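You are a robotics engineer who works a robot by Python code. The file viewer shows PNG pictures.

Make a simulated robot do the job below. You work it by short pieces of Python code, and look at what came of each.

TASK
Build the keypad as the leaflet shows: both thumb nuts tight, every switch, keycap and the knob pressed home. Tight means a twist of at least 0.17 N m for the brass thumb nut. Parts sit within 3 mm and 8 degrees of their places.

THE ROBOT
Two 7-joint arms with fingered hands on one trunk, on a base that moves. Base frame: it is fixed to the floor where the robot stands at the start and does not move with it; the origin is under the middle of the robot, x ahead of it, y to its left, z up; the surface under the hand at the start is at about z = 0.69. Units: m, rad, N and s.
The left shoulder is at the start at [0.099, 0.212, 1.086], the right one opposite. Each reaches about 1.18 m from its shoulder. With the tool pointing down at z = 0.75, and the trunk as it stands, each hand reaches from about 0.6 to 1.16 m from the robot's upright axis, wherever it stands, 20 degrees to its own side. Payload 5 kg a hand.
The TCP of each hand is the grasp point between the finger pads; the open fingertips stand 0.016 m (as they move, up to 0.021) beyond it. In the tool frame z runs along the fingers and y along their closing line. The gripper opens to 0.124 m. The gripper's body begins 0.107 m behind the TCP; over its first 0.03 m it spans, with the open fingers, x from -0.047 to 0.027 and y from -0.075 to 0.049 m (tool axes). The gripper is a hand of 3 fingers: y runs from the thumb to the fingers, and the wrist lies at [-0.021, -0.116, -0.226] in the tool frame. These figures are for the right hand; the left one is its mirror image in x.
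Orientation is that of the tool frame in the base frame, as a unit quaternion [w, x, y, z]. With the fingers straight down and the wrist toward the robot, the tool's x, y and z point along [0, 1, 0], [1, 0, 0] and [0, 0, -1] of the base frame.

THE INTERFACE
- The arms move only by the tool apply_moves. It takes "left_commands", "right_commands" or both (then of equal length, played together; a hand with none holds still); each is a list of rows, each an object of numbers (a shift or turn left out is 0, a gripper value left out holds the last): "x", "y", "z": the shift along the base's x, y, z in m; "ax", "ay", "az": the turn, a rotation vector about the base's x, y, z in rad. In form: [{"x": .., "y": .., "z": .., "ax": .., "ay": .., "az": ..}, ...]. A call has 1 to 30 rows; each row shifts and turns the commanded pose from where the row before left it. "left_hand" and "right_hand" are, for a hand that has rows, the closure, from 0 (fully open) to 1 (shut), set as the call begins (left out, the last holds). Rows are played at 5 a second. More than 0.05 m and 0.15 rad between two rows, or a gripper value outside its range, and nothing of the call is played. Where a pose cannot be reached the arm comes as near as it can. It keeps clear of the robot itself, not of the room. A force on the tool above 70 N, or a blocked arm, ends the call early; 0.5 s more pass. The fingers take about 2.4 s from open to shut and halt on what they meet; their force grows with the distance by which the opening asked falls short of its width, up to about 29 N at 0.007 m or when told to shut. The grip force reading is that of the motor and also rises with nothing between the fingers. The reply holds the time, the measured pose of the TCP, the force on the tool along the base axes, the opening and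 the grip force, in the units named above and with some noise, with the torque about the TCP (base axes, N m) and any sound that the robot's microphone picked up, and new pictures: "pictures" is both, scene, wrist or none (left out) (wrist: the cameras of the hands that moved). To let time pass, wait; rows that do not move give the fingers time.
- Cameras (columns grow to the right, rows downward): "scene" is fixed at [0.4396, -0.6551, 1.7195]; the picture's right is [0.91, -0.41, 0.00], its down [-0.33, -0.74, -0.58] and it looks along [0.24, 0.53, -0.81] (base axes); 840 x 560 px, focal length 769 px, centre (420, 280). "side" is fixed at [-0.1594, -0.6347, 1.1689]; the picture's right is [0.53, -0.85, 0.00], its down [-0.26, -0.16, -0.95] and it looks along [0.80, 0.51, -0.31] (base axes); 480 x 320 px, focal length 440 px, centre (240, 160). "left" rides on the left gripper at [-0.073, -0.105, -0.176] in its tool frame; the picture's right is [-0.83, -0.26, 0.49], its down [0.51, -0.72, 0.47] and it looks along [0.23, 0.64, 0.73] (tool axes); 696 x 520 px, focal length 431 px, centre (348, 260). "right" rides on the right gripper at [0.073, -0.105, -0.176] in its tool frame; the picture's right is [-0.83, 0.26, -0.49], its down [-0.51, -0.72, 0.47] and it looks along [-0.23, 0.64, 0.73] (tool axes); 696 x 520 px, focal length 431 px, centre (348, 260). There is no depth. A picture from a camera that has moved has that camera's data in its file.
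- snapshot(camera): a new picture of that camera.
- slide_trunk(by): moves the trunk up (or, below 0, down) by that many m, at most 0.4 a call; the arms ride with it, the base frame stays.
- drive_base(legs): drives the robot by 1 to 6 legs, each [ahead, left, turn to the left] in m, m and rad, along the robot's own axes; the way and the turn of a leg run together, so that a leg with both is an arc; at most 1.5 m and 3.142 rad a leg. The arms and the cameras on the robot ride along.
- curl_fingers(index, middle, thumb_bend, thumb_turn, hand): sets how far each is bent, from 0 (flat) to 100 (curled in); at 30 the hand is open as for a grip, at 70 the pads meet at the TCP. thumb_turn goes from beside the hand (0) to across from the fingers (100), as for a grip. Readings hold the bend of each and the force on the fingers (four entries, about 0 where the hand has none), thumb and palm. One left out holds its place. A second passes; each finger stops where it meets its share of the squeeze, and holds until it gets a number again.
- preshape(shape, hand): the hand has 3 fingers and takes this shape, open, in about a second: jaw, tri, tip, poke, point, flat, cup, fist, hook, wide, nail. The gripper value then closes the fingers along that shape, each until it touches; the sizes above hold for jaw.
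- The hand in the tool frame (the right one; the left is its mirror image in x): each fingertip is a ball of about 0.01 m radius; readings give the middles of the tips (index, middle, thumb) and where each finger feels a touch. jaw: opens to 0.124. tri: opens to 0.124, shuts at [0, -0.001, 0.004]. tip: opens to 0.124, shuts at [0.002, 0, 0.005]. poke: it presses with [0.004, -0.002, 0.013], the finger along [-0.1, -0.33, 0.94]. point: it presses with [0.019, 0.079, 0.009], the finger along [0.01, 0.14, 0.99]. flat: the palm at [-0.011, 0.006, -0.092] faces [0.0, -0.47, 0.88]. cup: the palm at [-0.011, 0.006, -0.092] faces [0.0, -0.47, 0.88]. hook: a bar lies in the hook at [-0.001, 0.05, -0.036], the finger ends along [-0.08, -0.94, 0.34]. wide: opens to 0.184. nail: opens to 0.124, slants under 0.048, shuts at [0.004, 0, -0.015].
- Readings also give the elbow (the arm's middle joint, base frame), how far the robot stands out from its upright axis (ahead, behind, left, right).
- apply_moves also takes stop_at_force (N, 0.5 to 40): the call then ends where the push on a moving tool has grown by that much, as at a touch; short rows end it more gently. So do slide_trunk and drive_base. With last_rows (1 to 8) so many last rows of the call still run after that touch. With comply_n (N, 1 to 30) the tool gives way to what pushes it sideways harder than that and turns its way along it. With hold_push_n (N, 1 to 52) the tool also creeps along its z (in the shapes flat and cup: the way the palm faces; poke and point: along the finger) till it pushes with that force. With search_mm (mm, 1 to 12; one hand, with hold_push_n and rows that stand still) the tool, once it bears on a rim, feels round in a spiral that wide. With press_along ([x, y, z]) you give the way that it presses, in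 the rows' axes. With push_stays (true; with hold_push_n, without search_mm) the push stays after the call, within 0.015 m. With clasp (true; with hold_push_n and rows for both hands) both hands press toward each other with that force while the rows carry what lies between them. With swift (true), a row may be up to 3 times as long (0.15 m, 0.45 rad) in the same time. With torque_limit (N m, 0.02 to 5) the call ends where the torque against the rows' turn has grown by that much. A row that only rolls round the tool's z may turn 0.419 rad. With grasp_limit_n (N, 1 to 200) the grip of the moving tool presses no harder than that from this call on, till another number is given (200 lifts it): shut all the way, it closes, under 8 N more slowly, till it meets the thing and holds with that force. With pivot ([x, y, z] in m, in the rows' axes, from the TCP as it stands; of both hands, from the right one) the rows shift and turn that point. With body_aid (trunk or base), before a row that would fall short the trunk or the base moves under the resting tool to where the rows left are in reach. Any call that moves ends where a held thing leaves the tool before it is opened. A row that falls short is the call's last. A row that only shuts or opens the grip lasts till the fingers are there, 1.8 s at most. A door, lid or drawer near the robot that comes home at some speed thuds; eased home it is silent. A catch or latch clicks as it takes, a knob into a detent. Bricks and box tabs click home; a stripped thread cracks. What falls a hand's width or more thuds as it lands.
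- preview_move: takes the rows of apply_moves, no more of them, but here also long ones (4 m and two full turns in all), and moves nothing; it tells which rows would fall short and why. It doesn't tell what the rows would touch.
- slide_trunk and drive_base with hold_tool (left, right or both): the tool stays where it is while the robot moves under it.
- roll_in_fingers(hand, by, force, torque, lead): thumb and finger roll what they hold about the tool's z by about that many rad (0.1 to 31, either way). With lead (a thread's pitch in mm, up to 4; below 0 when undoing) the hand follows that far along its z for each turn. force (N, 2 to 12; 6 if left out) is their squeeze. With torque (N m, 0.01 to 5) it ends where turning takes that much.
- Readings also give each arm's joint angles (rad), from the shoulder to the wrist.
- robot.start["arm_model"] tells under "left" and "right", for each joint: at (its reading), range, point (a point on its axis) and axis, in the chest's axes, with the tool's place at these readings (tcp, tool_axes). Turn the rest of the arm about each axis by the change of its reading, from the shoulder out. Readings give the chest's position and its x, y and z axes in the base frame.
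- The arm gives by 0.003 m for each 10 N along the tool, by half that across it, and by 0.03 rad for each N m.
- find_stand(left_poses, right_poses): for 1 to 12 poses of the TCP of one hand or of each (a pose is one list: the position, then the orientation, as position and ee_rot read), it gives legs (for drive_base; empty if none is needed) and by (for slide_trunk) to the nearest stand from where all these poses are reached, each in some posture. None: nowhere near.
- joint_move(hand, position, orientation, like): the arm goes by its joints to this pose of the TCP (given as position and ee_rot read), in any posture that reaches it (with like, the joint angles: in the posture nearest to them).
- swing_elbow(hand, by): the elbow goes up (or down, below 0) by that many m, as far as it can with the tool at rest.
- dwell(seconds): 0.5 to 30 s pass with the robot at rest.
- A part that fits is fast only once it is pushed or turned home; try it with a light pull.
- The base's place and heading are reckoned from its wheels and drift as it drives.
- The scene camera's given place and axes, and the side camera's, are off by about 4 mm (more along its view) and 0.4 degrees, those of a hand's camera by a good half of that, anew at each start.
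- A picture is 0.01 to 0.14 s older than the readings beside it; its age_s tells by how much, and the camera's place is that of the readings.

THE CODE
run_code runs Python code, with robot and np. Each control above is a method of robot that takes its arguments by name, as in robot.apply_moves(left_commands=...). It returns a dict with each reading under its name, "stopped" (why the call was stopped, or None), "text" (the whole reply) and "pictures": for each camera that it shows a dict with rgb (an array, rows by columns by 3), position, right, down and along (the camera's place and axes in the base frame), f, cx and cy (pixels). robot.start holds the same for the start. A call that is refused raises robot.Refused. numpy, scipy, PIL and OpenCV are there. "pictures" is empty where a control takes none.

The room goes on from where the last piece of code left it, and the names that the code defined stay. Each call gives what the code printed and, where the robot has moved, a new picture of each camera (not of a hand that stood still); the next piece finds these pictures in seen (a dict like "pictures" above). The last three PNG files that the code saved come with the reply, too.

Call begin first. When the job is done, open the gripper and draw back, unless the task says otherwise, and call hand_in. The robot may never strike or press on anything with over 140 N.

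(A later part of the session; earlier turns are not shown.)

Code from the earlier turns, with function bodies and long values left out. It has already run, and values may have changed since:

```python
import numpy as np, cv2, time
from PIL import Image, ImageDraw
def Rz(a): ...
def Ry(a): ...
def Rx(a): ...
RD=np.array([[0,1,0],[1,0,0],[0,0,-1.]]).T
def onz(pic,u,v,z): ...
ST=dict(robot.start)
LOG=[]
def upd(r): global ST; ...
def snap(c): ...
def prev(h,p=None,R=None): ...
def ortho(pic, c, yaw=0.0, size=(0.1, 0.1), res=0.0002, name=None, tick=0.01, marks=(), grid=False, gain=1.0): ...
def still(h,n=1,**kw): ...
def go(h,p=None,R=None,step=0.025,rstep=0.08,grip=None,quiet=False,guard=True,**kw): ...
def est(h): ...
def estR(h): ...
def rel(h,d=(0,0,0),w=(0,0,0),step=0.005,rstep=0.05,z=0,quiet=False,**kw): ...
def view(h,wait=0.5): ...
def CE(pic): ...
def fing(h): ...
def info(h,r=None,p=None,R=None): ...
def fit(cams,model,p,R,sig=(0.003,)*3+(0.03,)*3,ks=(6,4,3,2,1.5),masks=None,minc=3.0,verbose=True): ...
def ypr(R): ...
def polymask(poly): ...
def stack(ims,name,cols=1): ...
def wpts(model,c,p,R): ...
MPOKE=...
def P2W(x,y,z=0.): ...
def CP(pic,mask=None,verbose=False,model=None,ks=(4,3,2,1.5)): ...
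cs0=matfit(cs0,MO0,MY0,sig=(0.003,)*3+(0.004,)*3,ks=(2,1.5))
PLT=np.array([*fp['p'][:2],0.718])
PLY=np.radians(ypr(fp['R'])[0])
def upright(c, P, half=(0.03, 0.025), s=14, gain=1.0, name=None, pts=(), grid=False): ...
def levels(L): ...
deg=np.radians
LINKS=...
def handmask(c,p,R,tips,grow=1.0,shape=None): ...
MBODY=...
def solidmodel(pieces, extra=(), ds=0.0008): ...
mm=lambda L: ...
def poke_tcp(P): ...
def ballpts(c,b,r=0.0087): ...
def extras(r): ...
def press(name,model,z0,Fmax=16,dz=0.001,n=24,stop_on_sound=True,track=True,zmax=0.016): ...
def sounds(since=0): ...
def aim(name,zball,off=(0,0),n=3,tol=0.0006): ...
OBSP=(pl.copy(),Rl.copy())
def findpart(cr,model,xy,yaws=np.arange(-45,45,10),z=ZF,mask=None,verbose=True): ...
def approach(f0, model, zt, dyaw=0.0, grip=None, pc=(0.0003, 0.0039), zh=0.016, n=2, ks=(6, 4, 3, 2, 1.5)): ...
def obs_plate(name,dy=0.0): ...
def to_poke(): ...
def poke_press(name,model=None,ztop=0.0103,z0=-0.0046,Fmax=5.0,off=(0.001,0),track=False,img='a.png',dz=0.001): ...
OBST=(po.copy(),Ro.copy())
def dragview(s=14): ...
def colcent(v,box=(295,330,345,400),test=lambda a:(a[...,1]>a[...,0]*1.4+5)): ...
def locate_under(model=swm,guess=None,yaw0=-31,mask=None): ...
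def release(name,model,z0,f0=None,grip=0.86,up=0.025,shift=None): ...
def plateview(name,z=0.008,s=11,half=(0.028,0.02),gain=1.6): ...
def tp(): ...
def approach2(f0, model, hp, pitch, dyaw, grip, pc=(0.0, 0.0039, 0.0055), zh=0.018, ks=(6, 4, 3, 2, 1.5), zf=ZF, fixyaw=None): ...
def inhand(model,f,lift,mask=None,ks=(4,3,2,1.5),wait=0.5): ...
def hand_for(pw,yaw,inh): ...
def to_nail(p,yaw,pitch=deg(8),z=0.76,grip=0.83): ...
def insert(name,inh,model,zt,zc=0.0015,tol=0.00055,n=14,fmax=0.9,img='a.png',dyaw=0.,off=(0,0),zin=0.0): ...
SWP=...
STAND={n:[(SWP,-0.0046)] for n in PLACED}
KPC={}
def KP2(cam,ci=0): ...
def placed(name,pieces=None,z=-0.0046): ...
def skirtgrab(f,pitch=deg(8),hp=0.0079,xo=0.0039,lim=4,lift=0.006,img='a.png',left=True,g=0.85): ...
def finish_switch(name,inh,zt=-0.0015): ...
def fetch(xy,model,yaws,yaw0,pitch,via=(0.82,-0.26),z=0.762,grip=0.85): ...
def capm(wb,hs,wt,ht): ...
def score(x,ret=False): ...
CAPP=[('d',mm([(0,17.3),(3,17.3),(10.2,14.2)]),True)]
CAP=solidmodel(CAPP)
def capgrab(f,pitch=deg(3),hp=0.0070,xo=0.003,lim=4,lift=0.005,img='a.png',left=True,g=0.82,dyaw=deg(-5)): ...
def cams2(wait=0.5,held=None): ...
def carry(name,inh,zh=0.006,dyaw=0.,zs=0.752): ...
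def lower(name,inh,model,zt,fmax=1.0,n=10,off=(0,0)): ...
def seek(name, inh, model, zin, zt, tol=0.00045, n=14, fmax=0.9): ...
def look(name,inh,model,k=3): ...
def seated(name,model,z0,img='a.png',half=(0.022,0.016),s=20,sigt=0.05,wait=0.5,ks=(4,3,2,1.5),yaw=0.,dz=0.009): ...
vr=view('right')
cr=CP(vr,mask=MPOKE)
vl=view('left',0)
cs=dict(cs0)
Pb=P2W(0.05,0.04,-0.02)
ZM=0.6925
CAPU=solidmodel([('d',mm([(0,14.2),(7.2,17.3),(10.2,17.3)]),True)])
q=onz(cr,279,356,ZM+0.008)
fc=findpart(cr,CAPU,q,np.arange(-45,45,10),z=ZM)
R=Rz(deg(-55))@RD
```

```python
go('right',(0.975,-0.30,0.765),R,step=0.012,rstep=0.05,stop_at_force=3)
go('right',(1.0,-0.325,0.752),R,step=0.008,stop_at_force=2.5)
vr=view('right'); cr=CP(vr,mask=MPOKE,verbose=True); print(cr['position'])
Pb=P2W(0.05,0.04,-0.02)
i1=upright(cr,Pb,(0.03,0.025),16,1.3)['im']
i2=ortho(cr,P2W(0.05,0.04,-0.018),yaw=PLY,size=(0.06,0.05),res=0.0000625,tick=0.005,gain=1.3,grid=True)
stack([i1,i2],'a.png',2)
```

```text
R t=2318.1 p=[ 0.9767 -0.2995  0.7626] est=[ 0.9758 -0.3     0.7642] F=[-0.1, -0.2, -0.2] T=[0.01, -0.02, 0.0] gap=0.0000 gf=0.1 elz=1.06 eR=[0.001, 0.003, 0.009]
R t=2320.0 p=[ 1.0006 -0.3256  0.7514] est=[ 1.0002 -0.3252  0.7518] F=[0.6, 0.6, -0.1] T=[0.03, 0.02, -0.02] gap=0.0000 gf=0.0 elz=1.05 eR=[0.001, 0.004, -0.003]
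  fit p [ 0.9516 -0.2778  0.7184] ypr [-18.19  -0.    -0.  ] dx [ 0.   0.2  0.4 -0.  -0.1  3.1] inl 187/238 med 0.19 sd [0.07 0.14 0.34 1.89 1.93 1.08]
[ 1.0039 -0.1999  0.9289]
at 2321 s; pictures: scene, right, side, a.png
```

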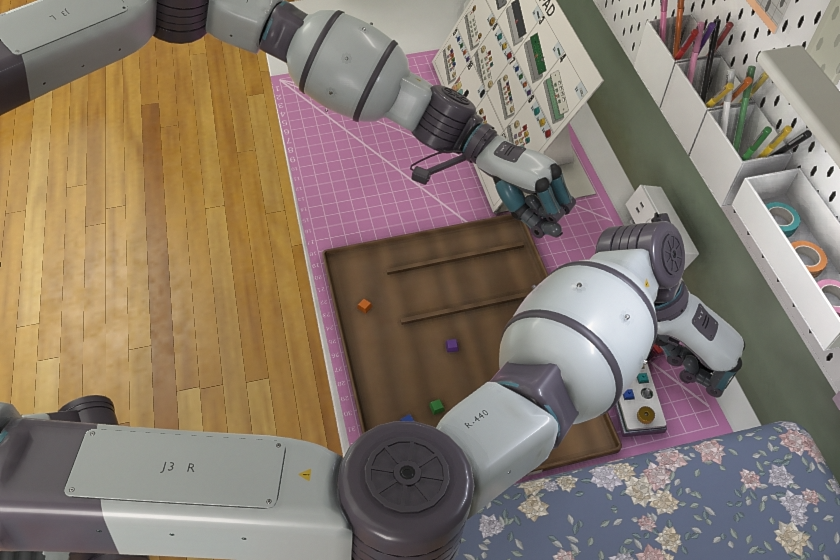

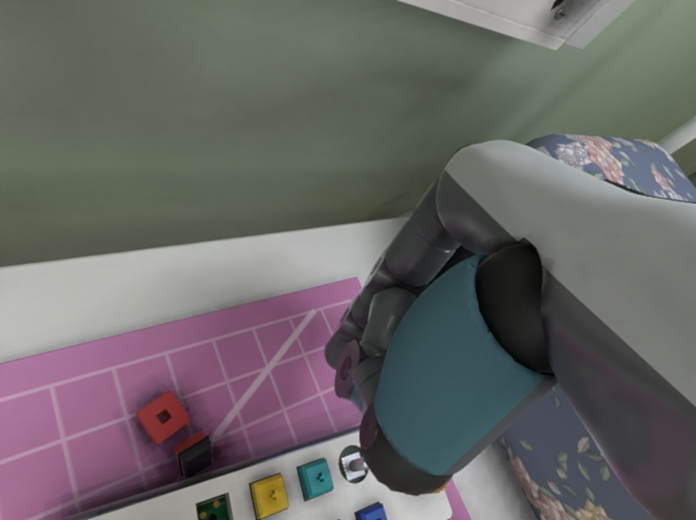

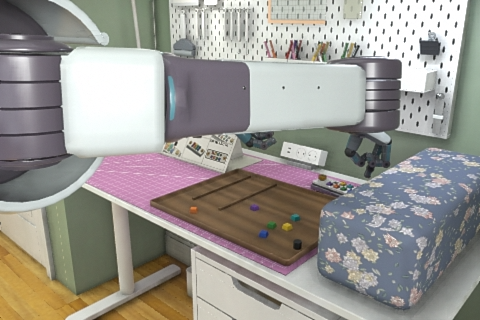

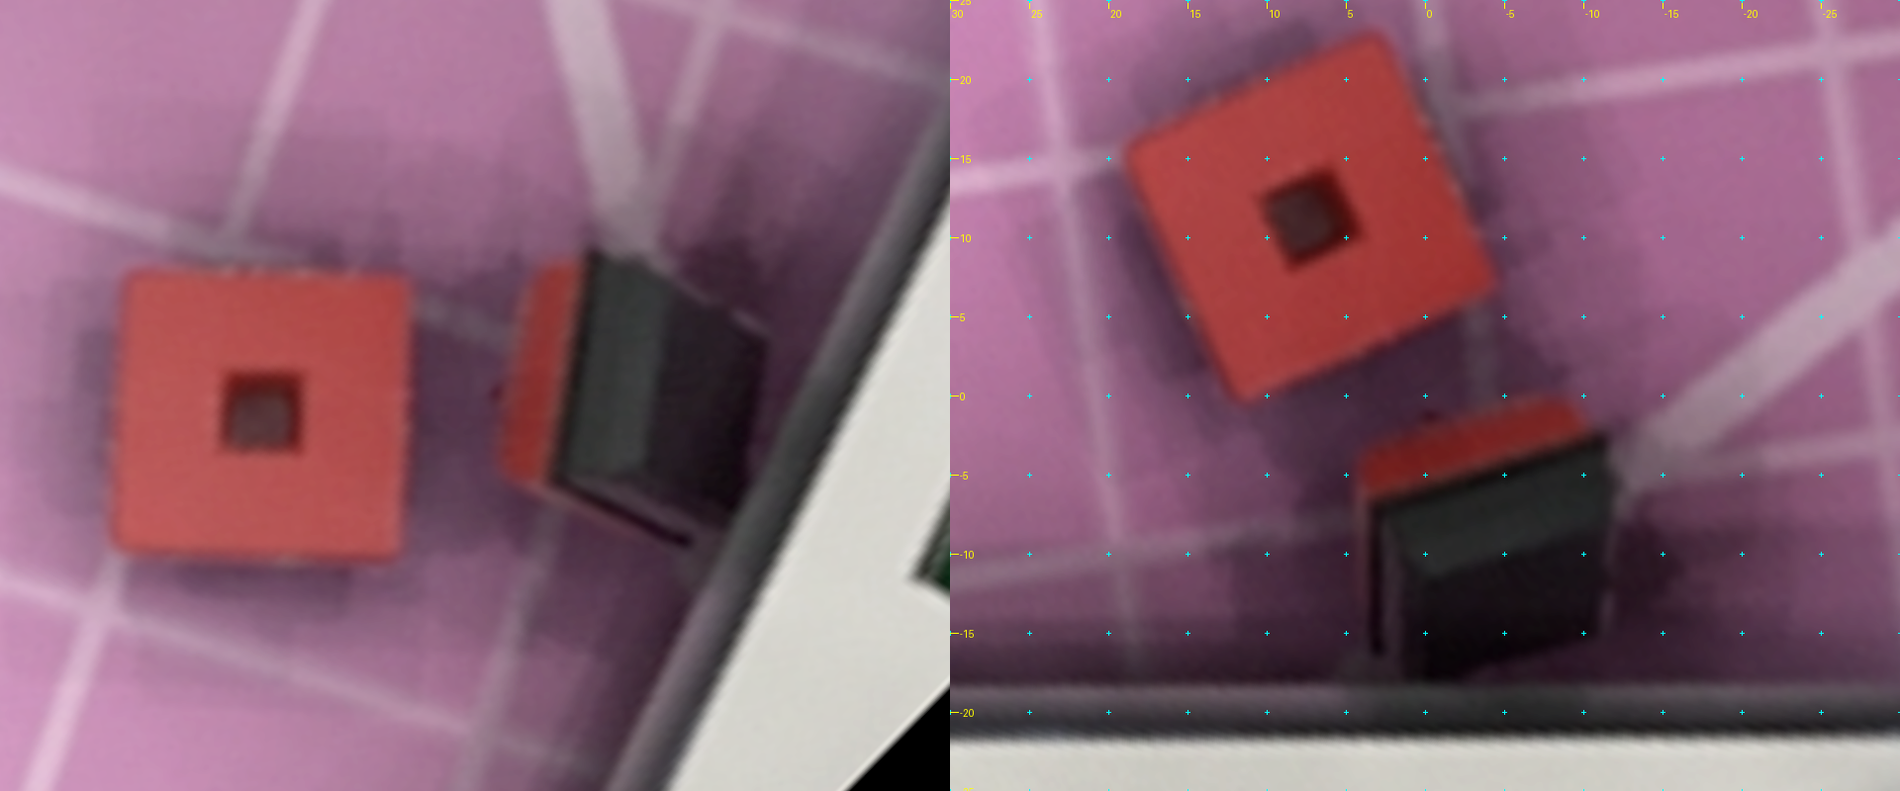

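```python
fc=findpart(cr,CAPU,fc['p'],[0,6,12],z=ZM); print('cap',np.round(Rz(PLY).T@(fc['p']-PLT)*1000,1))
SWF=solidmodel([('k',mm([(0,11.2),(2,13.4),(5,13.4)]),True),('k',mm([(5,15.6),(5.8,15.6)]),True),('c',mm([(5.8,14),(8.8,14),(11,11)]),True),('c',mm([(11,3.4),(15,3.4)]),False)])
def restz(R,pcs):
    V=np.vstack([levels(L) for _,L,_ in pcs]); return -(V@R.T)[:,2].min()
SWALL=[('k',mm([(0,11.2),(2,13.4),(5,13.4)]),True),('k',mm([(5,15.6),(5.8,15.6)]),True),('c',mm([(5.8,14),(8.8,14),(11,11)]),True),('c',mm([(11,4),(15,4)]),False)]
best=None; mk=polymask([(0,530),(130,505),(400,425),(696,400),(696,520)])
for tilt in (120,129,138):
  for x in (0.034,0.036,0.038):
    Rs=Rz(PLY+deg(17))@Ry(deg(tilt)); p=P2W(x,0.0345); p[2]=ZM+restz(Rs,SWALL)
    g=fit([cr],SWF,p,Rs,sig=(0.003,0.003,0.0005,0.1,0.1,0.1),masks=[mk],ks=(4,3,2,1.5),verbose=False)
    if best is None or g['inl']>best['inl']: best=g
fs_=best; a=Rz(PLY).T@fs_['R'][:,2]; print('switch foot',np.round(Rz(PLY).T@(fs_['p']-PLT)*1000,1),'axis',a,np.degrees(np.arccos(a[2])),np.degrees(np.arctan2(a[1],a[0])),best['inl'],best['n'])
upright(cr,Pb,(0.03,0.025),16,1.6,pts=[wpts(SWF,cr,fs_['p'],fs_['R']),wpts(CAPU,cr,fc['p'],fc['R'])],name='a.png')
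def Qof(yaw,roll=0,pitch=0): return Rz(deg(yaw))@Rx(deg(roll))@Ry(deg(-pitch))
go('right',(0.975,-0.30,0.768),estR('right'),step=0.01,quiet=True)
go('right',(0.93,-0.27,0.775),Qof(0)@RD,step=0.012,quiet=True)
for p,Q in (((0.94,-0.25,0.775),Qof(82,-20)),((1.025,-0.252,0.70),Qof(82,-20))): prev('right',np.array(p),Q@RD)
```

```text
part [ 1.0244 -0.2522  0.6925] yaw 6.4 inl 65 90
cap [ 61.   47.5 -25.5]
switch foot [ 36.2  34.8 -14.4] axis [ 0.8005  0.229  -0.5539] 123.63582836247969 15.963227188115509 85 114
every row is in reach
right fingertips at the last pose, as now bent (base frame): [[0.937, -0.249, 0.769], [0.932, -0.254, 0.832], [0.913, -0.25, 0.818]]
every row is in reach
right fingertips at the last pose, as now bent (base frame): [[1.022, -0.251, 0.694], [1.017, -0.256, 0.757], [0.998, -0.252, 0.743]]
at 2325 s; pictures: scene, right, side, a.png
```

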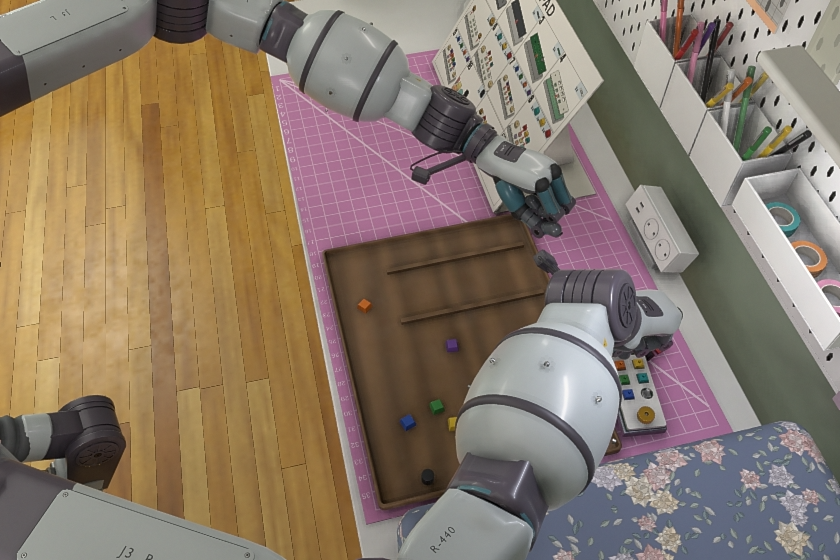

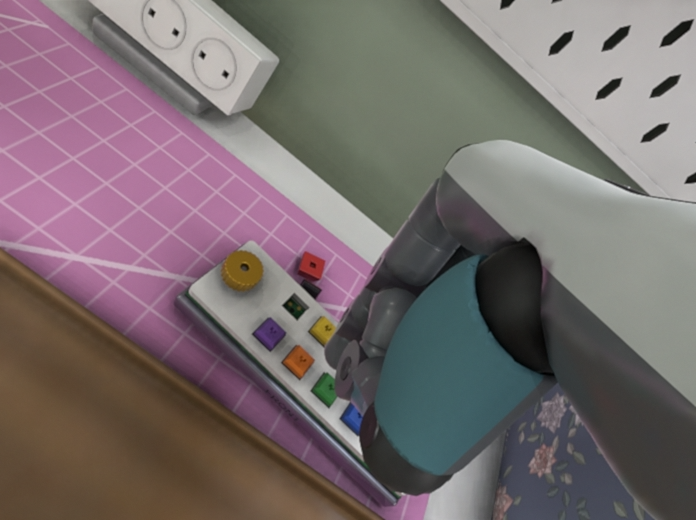

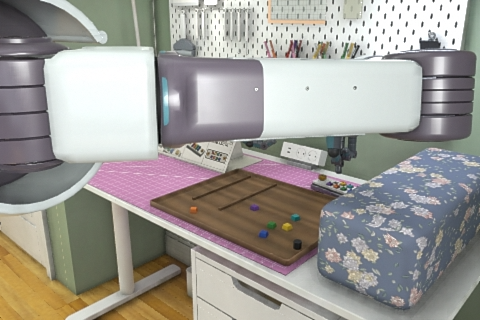

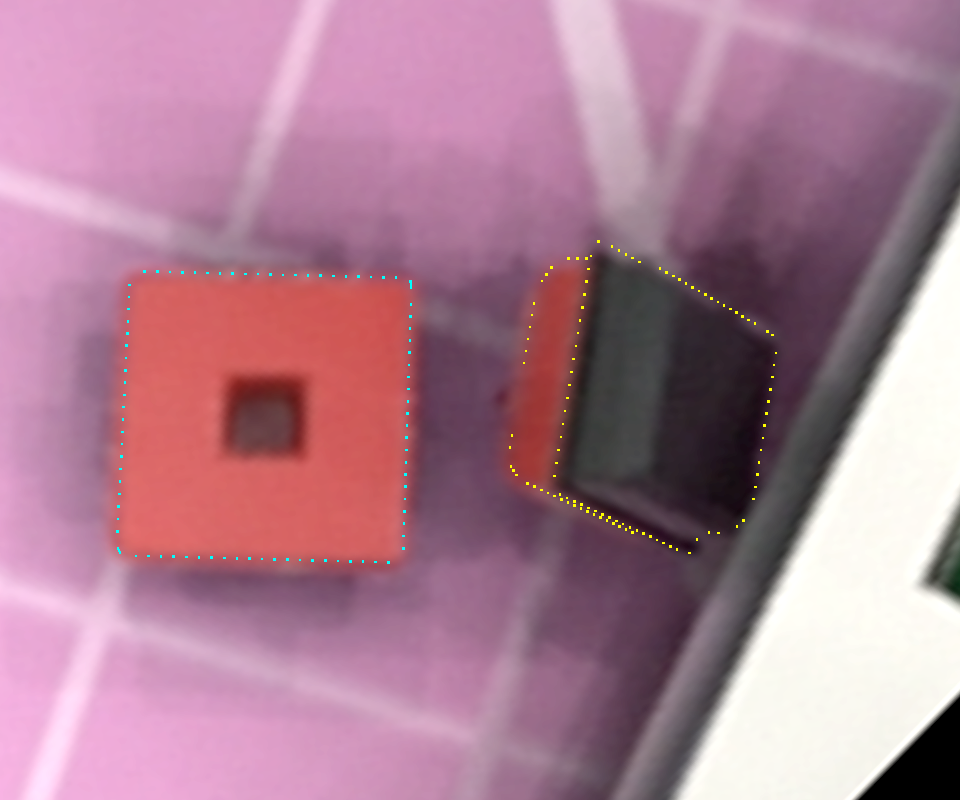

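```python
import inspect
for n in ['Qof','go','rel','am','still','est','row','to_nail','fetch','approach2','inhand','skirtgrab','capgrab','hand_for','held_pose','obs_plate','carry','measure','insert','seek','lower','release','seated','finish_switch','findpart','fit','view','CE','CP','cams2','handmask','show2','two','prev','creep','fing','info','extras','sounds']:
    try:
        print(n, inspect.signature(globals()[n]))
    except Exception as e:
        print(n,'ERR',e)
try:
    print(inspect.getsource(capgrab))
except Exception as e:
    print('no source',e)
info()
```

```text
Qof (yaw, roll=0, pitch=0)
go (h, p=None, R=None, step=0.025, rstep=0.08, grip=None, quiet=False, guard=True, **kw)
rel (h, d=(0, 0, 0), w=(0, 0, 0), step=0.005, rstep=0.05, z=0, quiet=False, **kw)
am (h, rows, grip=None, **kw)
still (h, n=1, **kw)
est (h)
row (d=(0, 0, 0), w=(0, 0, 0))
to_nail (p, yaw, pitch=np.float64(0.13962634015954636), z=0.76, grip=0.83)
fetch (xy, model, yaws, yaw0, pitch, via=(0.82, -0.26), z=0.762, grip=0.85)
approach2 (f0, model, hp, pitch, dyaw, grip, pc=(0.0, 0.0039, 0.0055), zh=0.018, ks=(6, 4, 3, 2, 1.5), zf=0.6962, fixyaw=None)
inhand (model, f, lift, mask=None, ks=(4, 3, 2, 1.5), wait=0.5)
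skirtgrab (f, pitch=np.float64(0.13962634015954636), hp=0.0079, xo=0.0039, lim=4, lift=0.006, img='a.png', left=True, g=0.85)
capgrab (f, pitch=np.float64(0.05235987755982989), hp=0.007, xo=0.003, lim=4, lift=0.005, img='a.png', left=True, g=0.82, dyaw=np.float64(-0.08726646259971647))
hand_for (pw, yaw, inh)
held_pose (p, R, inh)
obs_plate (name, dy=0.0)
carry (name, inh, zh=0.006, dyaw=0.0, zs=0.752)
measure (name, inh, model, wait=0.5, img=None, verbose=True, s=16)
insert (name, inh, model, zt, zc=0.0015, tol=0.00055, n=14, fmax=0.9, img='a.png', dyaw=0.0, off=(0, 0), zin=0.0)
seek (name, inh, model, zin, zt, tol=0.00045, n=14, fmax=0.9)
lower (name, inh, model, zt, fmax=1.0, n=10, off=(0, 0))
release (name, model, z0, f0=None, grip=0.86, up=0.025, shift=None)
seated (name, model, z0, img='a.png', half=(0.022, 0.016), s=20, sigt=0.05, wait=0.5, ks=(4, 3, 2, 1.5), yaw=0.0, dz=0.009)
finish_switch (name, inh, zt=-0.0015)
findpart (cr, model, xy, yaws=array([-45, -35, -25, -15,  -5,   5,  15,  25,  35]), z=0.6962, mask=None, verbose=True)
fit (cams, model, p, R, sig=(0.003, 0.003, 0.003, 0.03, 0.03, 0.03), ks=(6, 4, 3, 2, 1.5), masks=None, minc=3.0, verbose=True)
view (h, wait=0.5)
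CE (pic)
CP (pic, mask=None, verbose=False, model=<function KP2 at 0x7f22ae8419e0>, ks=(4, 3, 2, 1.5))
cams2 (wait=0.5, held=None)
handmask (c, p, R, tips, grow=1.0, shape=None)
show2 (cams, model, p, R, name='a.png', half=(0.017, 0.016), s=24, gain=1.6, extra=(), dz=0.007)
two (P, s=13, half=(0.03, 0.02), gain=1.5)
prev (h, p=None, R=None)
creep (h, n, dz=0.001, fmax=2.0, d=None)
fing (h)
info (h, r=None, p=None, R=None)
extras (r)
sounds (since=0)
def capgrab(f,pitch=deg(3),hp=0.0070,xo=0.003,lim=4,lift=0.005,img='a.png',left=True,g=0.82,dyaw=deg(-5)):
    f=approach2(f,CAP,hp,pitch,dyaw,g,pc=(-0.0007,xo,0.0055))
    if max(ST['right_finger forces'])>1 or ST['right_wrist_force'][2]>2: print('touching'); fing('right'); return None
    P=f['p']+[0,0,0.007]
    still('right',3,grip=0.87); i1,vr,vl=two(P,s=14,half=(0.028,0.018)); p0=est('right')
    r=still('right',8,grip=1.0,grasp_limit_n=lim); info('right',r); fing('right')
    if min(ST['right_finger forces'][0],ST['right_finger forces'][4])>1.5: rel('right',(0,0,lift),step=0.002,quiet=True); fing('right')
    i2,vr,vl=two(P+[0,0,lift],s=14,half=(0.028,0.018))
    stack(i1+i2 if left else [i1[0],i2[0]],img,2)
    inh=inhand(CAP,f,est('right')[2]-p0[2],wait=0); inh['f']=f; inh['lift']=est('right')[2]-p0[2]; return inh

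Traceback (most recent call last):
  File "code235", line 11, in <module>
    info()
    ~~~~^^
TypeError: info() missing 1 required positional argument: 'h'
at 2325 s; pictures: none, as the robot has not moved
```

```python
print(SWP); print(CAPP); print(fc['p'],ypr(fc['R'])); print(fs_['p'],fs_['R']); print(LINKS); print(OBSP,OBST)
```

```text
[('k', [(0.005, 0.0156), (0.0058, 0.0156)], True), ('c', [(0.0058, 0.014), (0.0088, 0.014), (0.011, 0.011)], True), ('c', [(0.011, 0.0034), (0.015, 0.0034)], False)]
[('d', [(0.0, 0.0173), (0.003, 0.0173), (0.010199999999999999, 0.014199999999999999)], True)]
[ 1.0244 -0.2522  0.6925] [6.4193 0.0038 0.0001]
[ 0.9969 -0.2564  0.7036] [[-0.5543  0.0277  0.8318]
 [-0.0025  0.9994 -0.0349]
 [-0.8323 -0.0214 -0.5539]]
{'nail': [(0, [((0, 0, 0), 0.009), ((0, 0.022, -0.004), 0.0115), ((0, 0.04, -0.03), 0.013)]), (2, [((0, 0, 0), 0.0108), ((0, -0.027, -0.007), 0.0135), ((0, -0.033, -0.045), 0.015)])], 'tip': [(0, [((0, 0, 0), 0.009), ((0, 0.012, -0.013), 0.0115), ((0, 0.022, -0.045), 0.013)]), (2, [((0, 0, 0), 0.0108), ((0, -0.012, -0.022), 0.0135), ((0, -0.028, -0.064), 0.015)])]}
(array([ 1.0085, -0.1429,  0.7948]), array([[ 0.863 ,  0.3738,  0.3398],
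       [ 0.5052, -0.6386, -0.5805],
       [ 0.    ,  0.6726, -0.74  ]])) (array([ 0.901 , -0.2284,  0.7808]), array([[ 0.9738,  0.1541,  0.167 ],
       [ 0.2272, -0.6605, -0.7156],
       [ 0.    ,  0.7348, -0.6783]]))
at 2325 s; pictures: none, as the robot has not moved
```

```python
info('right'); info('left')
vr=view('right',0.5); vl=view('left',0)
sc=robot.snapshot(camera='scene')
print(sc.keys())
Image.fromarray(np.asarray(sc['pictures']['scene']['rgb'])).resize((1680,1120),Image.LANCZOS).save('s.png')
stack([Image.fromarray(np.asarray(v['rgb'])).resize((940,702),Image.LANCZOS) for v in (vr,vl)],'a.png',2)
P=(fc['p']+fs_['p'])/2
stack([upright(CE(v),P,(0.05,0.035),9,1.6)['im'] for v in (vr,vl)],'b.png',2)
```

```text
R t=2324.9 p=[ 0.9309 -0.2708  0.7762] est=[ 0.9306 -0.2705  0.7757] F=[-0.5, -0.2, -0.7] T=[-0.03, -0.04, 0.02] gap=0.0000 gf=0.0 elz=1.07
L t=2324.9 p=[ 0.9486 -0.0506  0.7948] est=[ 0.9485 -0.0516  0.7948] F=[-0.9, 0.2, 0.0] T=[-0.01, 0.0, 0.01] gap=0.0000 gf=0.0 elz=1.03
dict_keys(['stopped', 'text', 'taken', 'pictures'])
at 2325 s; pictures: scene, side, s.png, a.png, b.png
```

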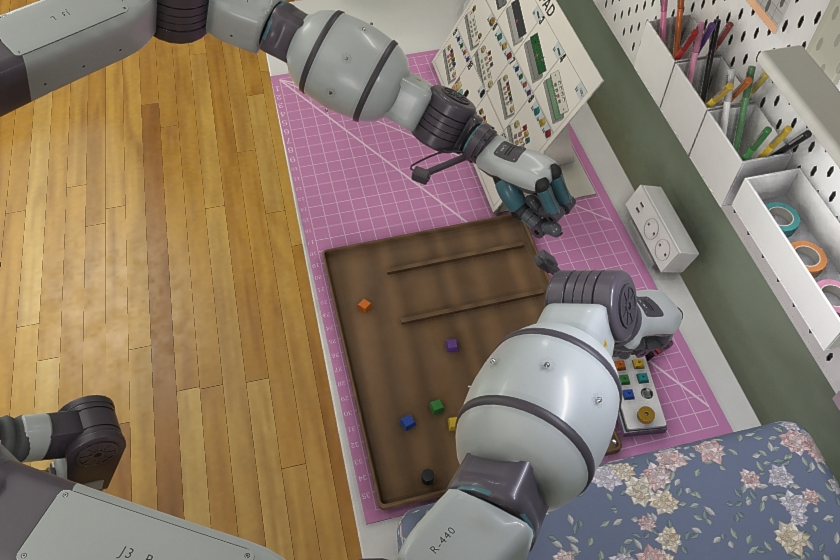

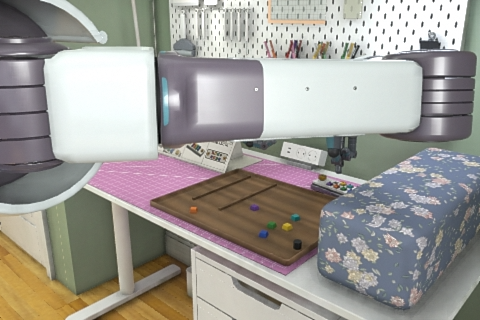

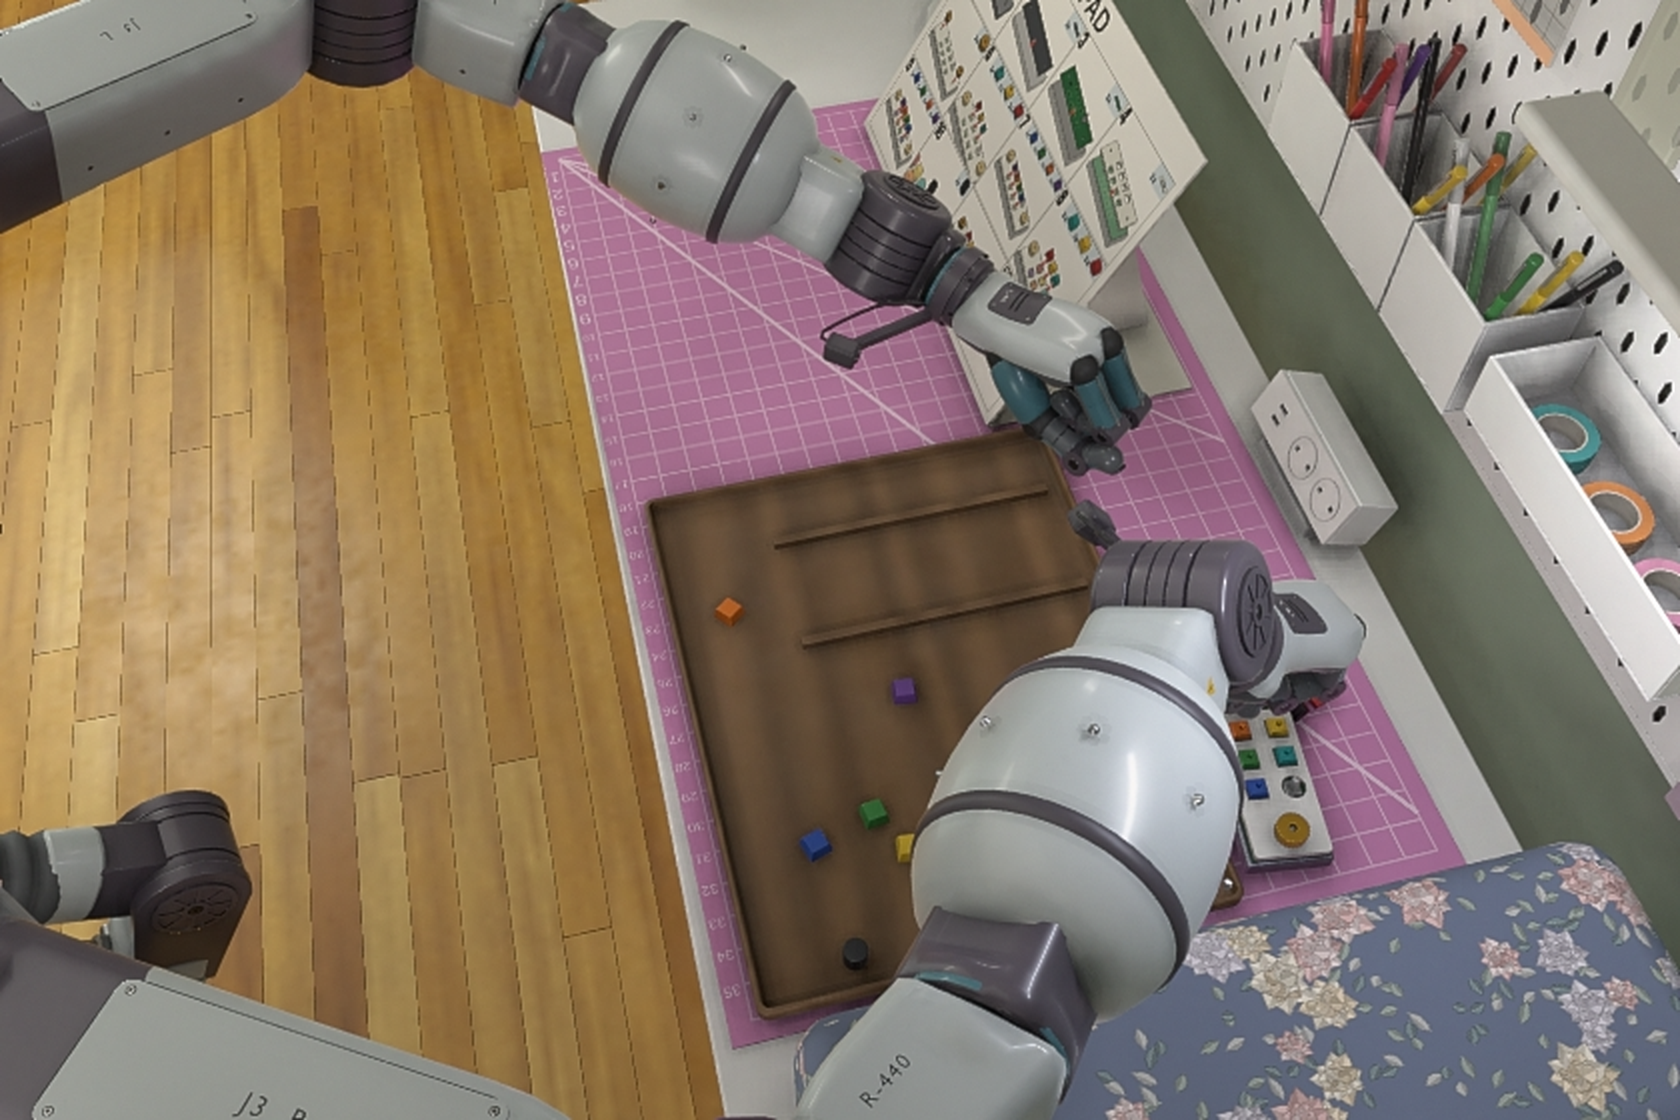

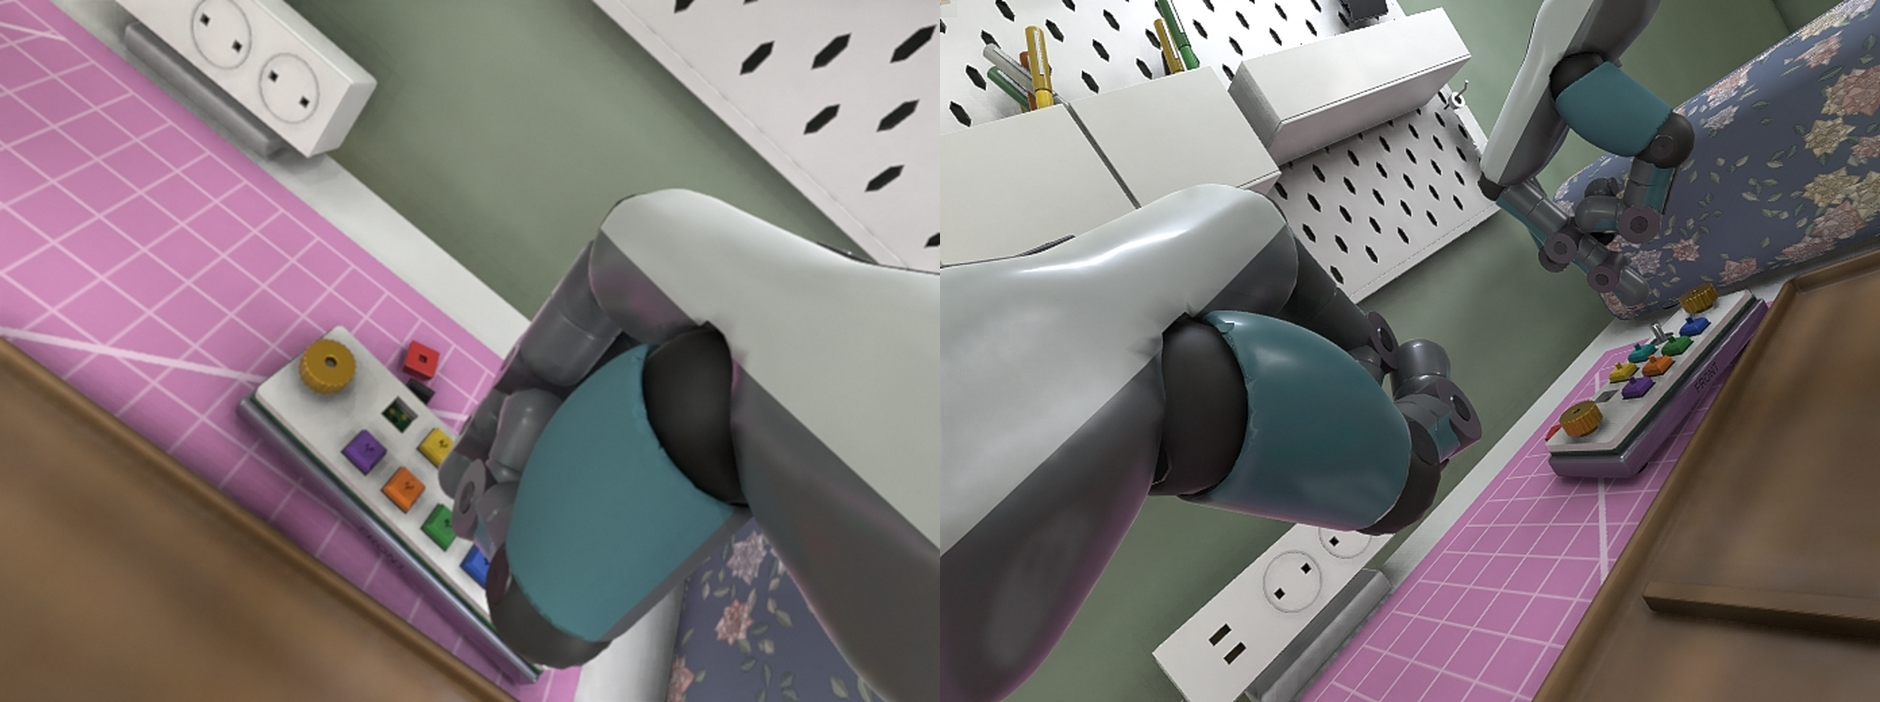

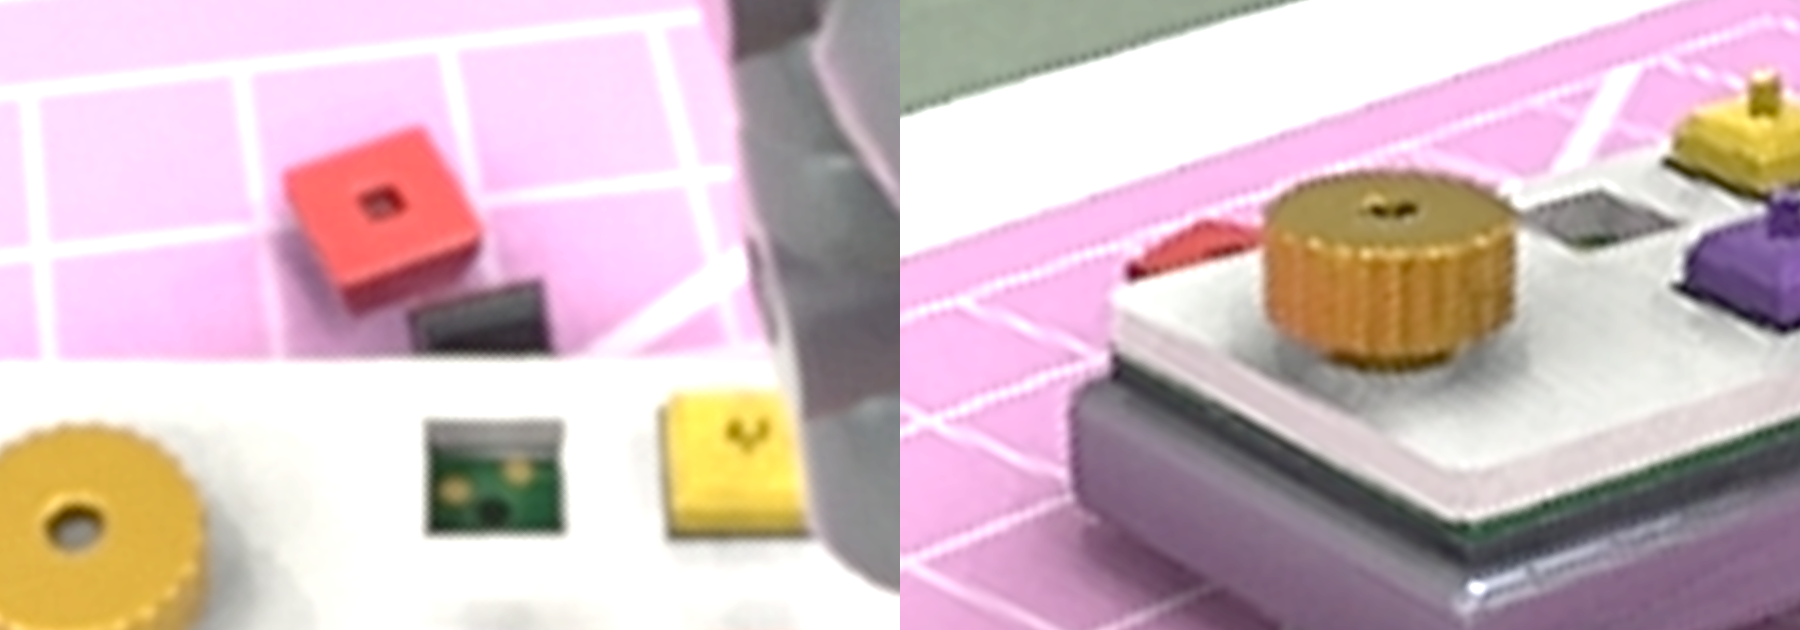

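```python
def pinchpose(P,yaw,roll=0,pitch=0,pc=(-0.0007,0.003,0.0055)):
    Q=Qof(yaw,roll,pitch); return np.asarray(P,float)-Q@np.array(pc),Q@RD
n0=len(LOG)
go('right',[0.91,-0.26,0.785],Qof(0)@RD,step=0.01,quiet=True)
upd(robot.preshape(shape='nail',hand='right')); still('right',8,grip=0.78,grasp_limit_n=4); info('right'); fing('right')
print(prev('right',[0.94,-0.25,0.785],Qof(82,-20)@RD))
go('right',[0.92,-0.25,0.785],Qof(40,-15)@RD,step=0.01,rstep=0.06); 
print(ST['right_joints'] if 'right_joints' in ST else [k for k in ST if 'joint' in k])
```

```text
R t=2331.0 p=[ 0.9113 -0.2594  0.7846] est=[ 0.9107 -0.2597  0.7849] F=[0.5, -0.6, -0.2] T=[0.03, 0.0, 0.0] gap=0.0278 gf=0.1 elz=1.07
  tips [[0.0043, 0.0238, -0.0146], [-0.0137, -0.004, -0.0576], [0.0034, -0.0246, -0.0165]] forces [0.1, 0.1, 0.1, 0.0, 0.1, 0.0] gap 0.0278 gf 0.1
every row is in reach
right fingertips at the last pose, as now bent (base frame): [[0.933, -0.225, 0.797], [0.931, -0.253, 0.843], [0.927, -0.273, 0.8]]
{'stopped': None, 'text': 'every row is in reach\nright fingertips at the last pose, as now bent (base frame): [[0.933, -0.225, 0.797], [0.931, -0.253, 0.843], [0.927, -0.273, 0.8]]', 'every row is in reach': '', 'right fingertips at the last pose, as now bent (base frame)': [[0.933, -0.225, 0.797], [0.931, -0.253, 0.843], [0.927, -0.273, 0.8]], 'pictures': {}}
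R t=2334.4 p=[ 0.9172 -0.25    0.7858] est=[ 0.9184 -0.25    0.7852] F=[0.4, 0.1, -0.7] T=[0.0, -0.02, 0.02] gap=0.0278 gf=0.0 elz=1.08 eR=[0.002, -0.002, 0.001]
['left_joint angles', 'right_joint angles', "left joints allow a turn about the tool's z of", "right joints allow a turn about the tool's z of"]
at 2334 s; pictures: scene, right, side
```

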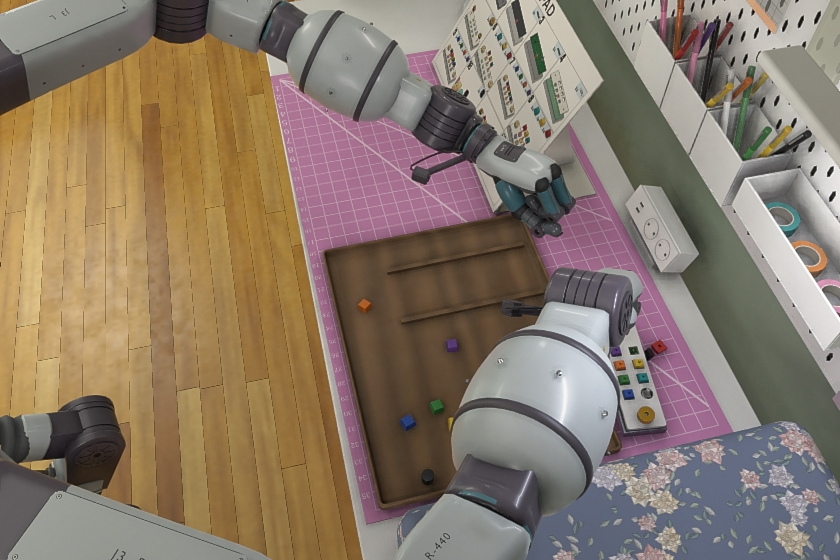

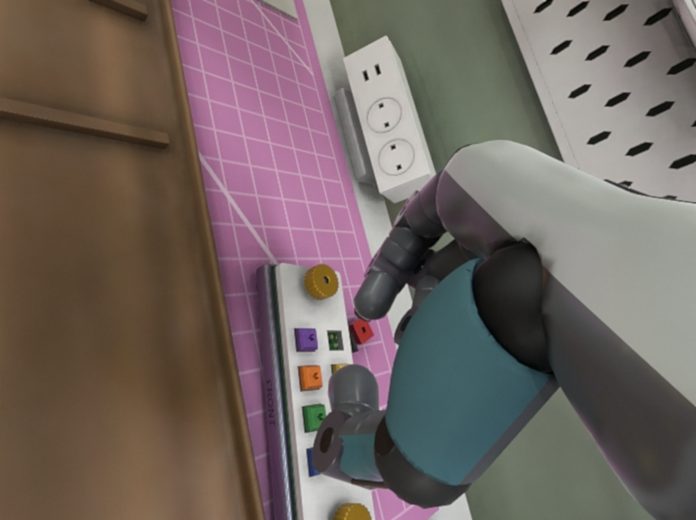

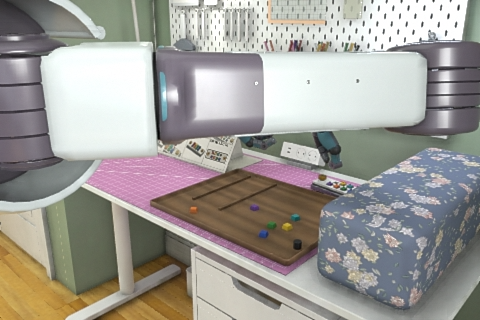

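```python
go('right',[0.94,-0.25,0.78],Qof(84,-20)@RD,step=0.01,rstep=0.06,stop_at_force=4)
p,R=pinchpose([fc['p'][0],fc['p'][1],ZM+0.055],84,-20)
go('right',p,R,step=0.008,stop_at_force=3)
vr=view('right'); cr=CE(vr); mk=handmask(cr,est('right'),estR('right'),vr['tips'])|MBODY
f=findpart(cr,CAPU,fc['p'],[6.4],z=ZM,mask=mk)
g=fit([cr],SWF,fs_['p'],fs_['R'],sig=(0.002,0.002,0.0005,0.05,0.05,0.1),masks=[mk])
upright(cr,(fc['p']+fs_['p'])/2,(0.05,0.035),14,1.3,name='a.png',pts=[wpts(CAPU,cr,f['p'],f['R']),wpts(SWF,cr,g['p'],g['R'])]);
print(ST['right_joint angles'],ST.get('right_elbow'))
```

```text
R t=2338.2 p=[ 0.9408 -0.2491  0.7794] est=[ 0.9403 -0.2494  0.7796] F=[-0.7, -0.4, 0.6] T=[-0.03, 0.04, -0.02] gap=0.0278 gf=0.0 elz=1.04 eR=[-0.0, -0.001, 0.003]
R t=2342.6 p=[ 1.0309 -0.2522  0.7436] est=[ 1.0301 -0.2521  0.7435] F=[-0.3, -0.7, -0.5] T=[-0.02, 0.0, -0.02] gap=0.0278 gf=0.0 elz=1.01 eR=[-0.0, -0.001, 0.001]
  part [ 1.0257 -0.2489  0.6925] yaw 6.2 inl 81 98
  fit p [ 0.9978 -0.2535  0.7036] ypr [177.61  53.61 177.4 ] dx [ 0.9  2.9  0.  49.2 46.6 22.7] inl 84/110 med 0.29 sd [ 0.35  0.28  0.47 28.97 31.89 27.3 ]
[2.016, 0.525, -1.449, 0.745, 2.046, -1.021, -1.573] [0.5237, -0.4218, 1.012]
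at 2343 s; pictures: scene, right, side, a.png
```

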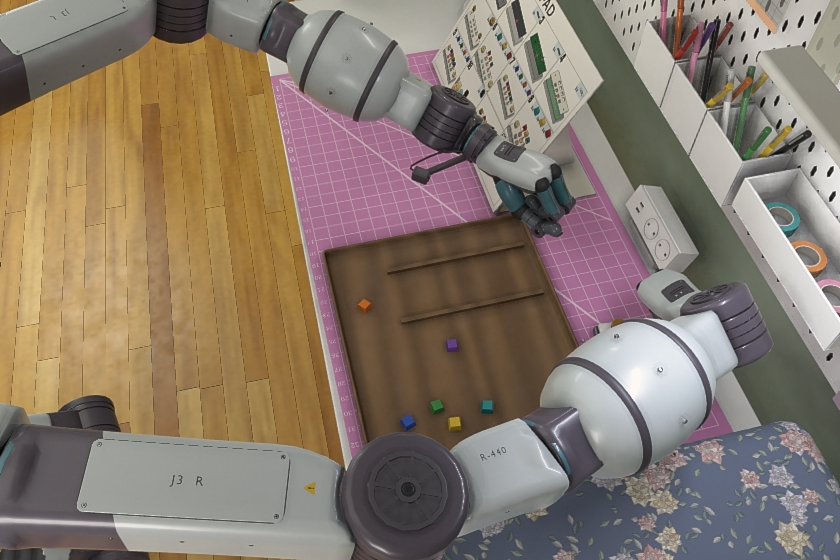

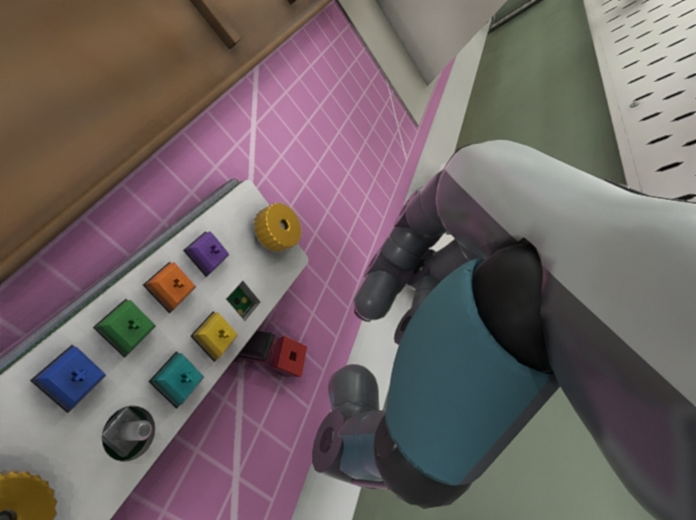

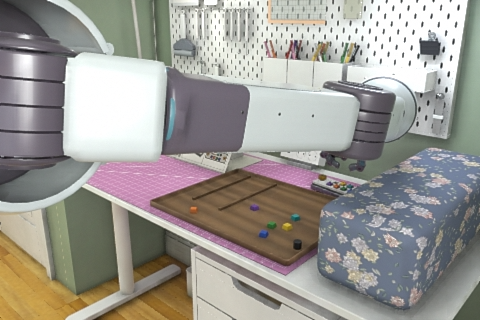

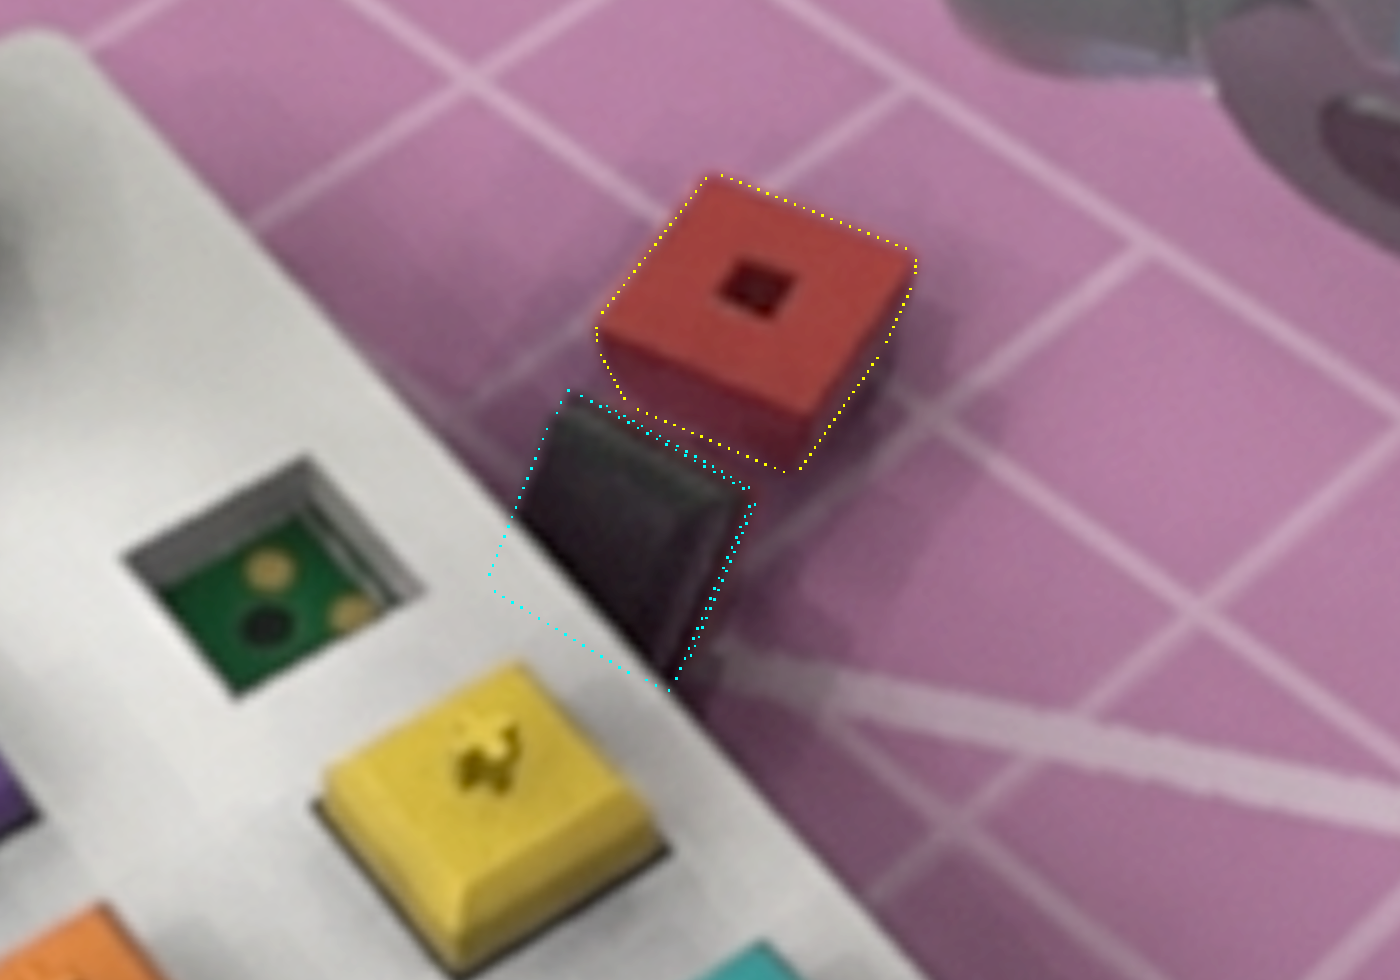

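```python
print([ (j['range']) for j in robot.start['arm_model']['right']['joints']] if 'joints' in robot.start['arm_model']['right'] else robot.start['arm_model']['right'].keys())
fcap=f
for h in (0.024,0.013):
    p,R=pinchpose([fcap['p'][0],fcap['p'][1],ZM+h],86,-20)
    r=go('right',p,R,step=0.004,stop_at_force=2,grip=0.82)
    vr=view('right'); cr=CE(vr); mk=handmask(cr,est('right'),estR('right'),vr['tips'])|MBODY
    f=findpart(cr,CAPU,fcap['p'],[ypr(fcap['R'])[0]],z=ZM,mask=mk)
    if f['inl']>0.5*f['n']: fcap=f
    if r['stopped']: break
fing('right')
upright(cr,fcap['p']+[0,0,0.008],(0.04,0.03),16,1.3,name='a.png',pts=[wpts(CAPU,cr,f['p'],f['R'])]);
```

```text
dict_keys(['at', 'range', 'point', 'axis', 'slides', 'tcp', 'tool_axes'])
R t=2345.1 p=[ 1.0289 -0.2484  0.7124] est=[ 1.0298 -0.2485  0.7124] F=[-0.7, 0.1, -0.3] T=[0.01, -0.02, -0.02] gap=0.0232 gf=0.1 elz=0.99 eR=[-0.007, 0.003, -0.007]
  part [ 1.026  -0.2485  0.6925] yaw 6.5 inl 65 77
R t=2346.7 p=[ 1.0305 -0.2487  0.7017] est=[ 1.0306 -0.2483  0.7015] F=[1.0, -0.4, 0.5] T=[-0.02, -0.01, 0.01] gap=0.0232 gf=0.1 elz=0.99 eR=[0.002, 0.001, 0.001]
  part [ 1.0264 -0.2484  0.6925] yaw 7.7 inl 60 69
  tips [[0.0056, 0.0224, -0.0139], [-0.0137, -0.004, -0.0576], [0.0031, -0.0217, -0.0162]] forces [0.0, 0.0, 0.1, 0.0, 0.0, 0.0] gap 0.0232 gf 0.0
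at 2347 s; pictures: scene, right, side, a.png
```

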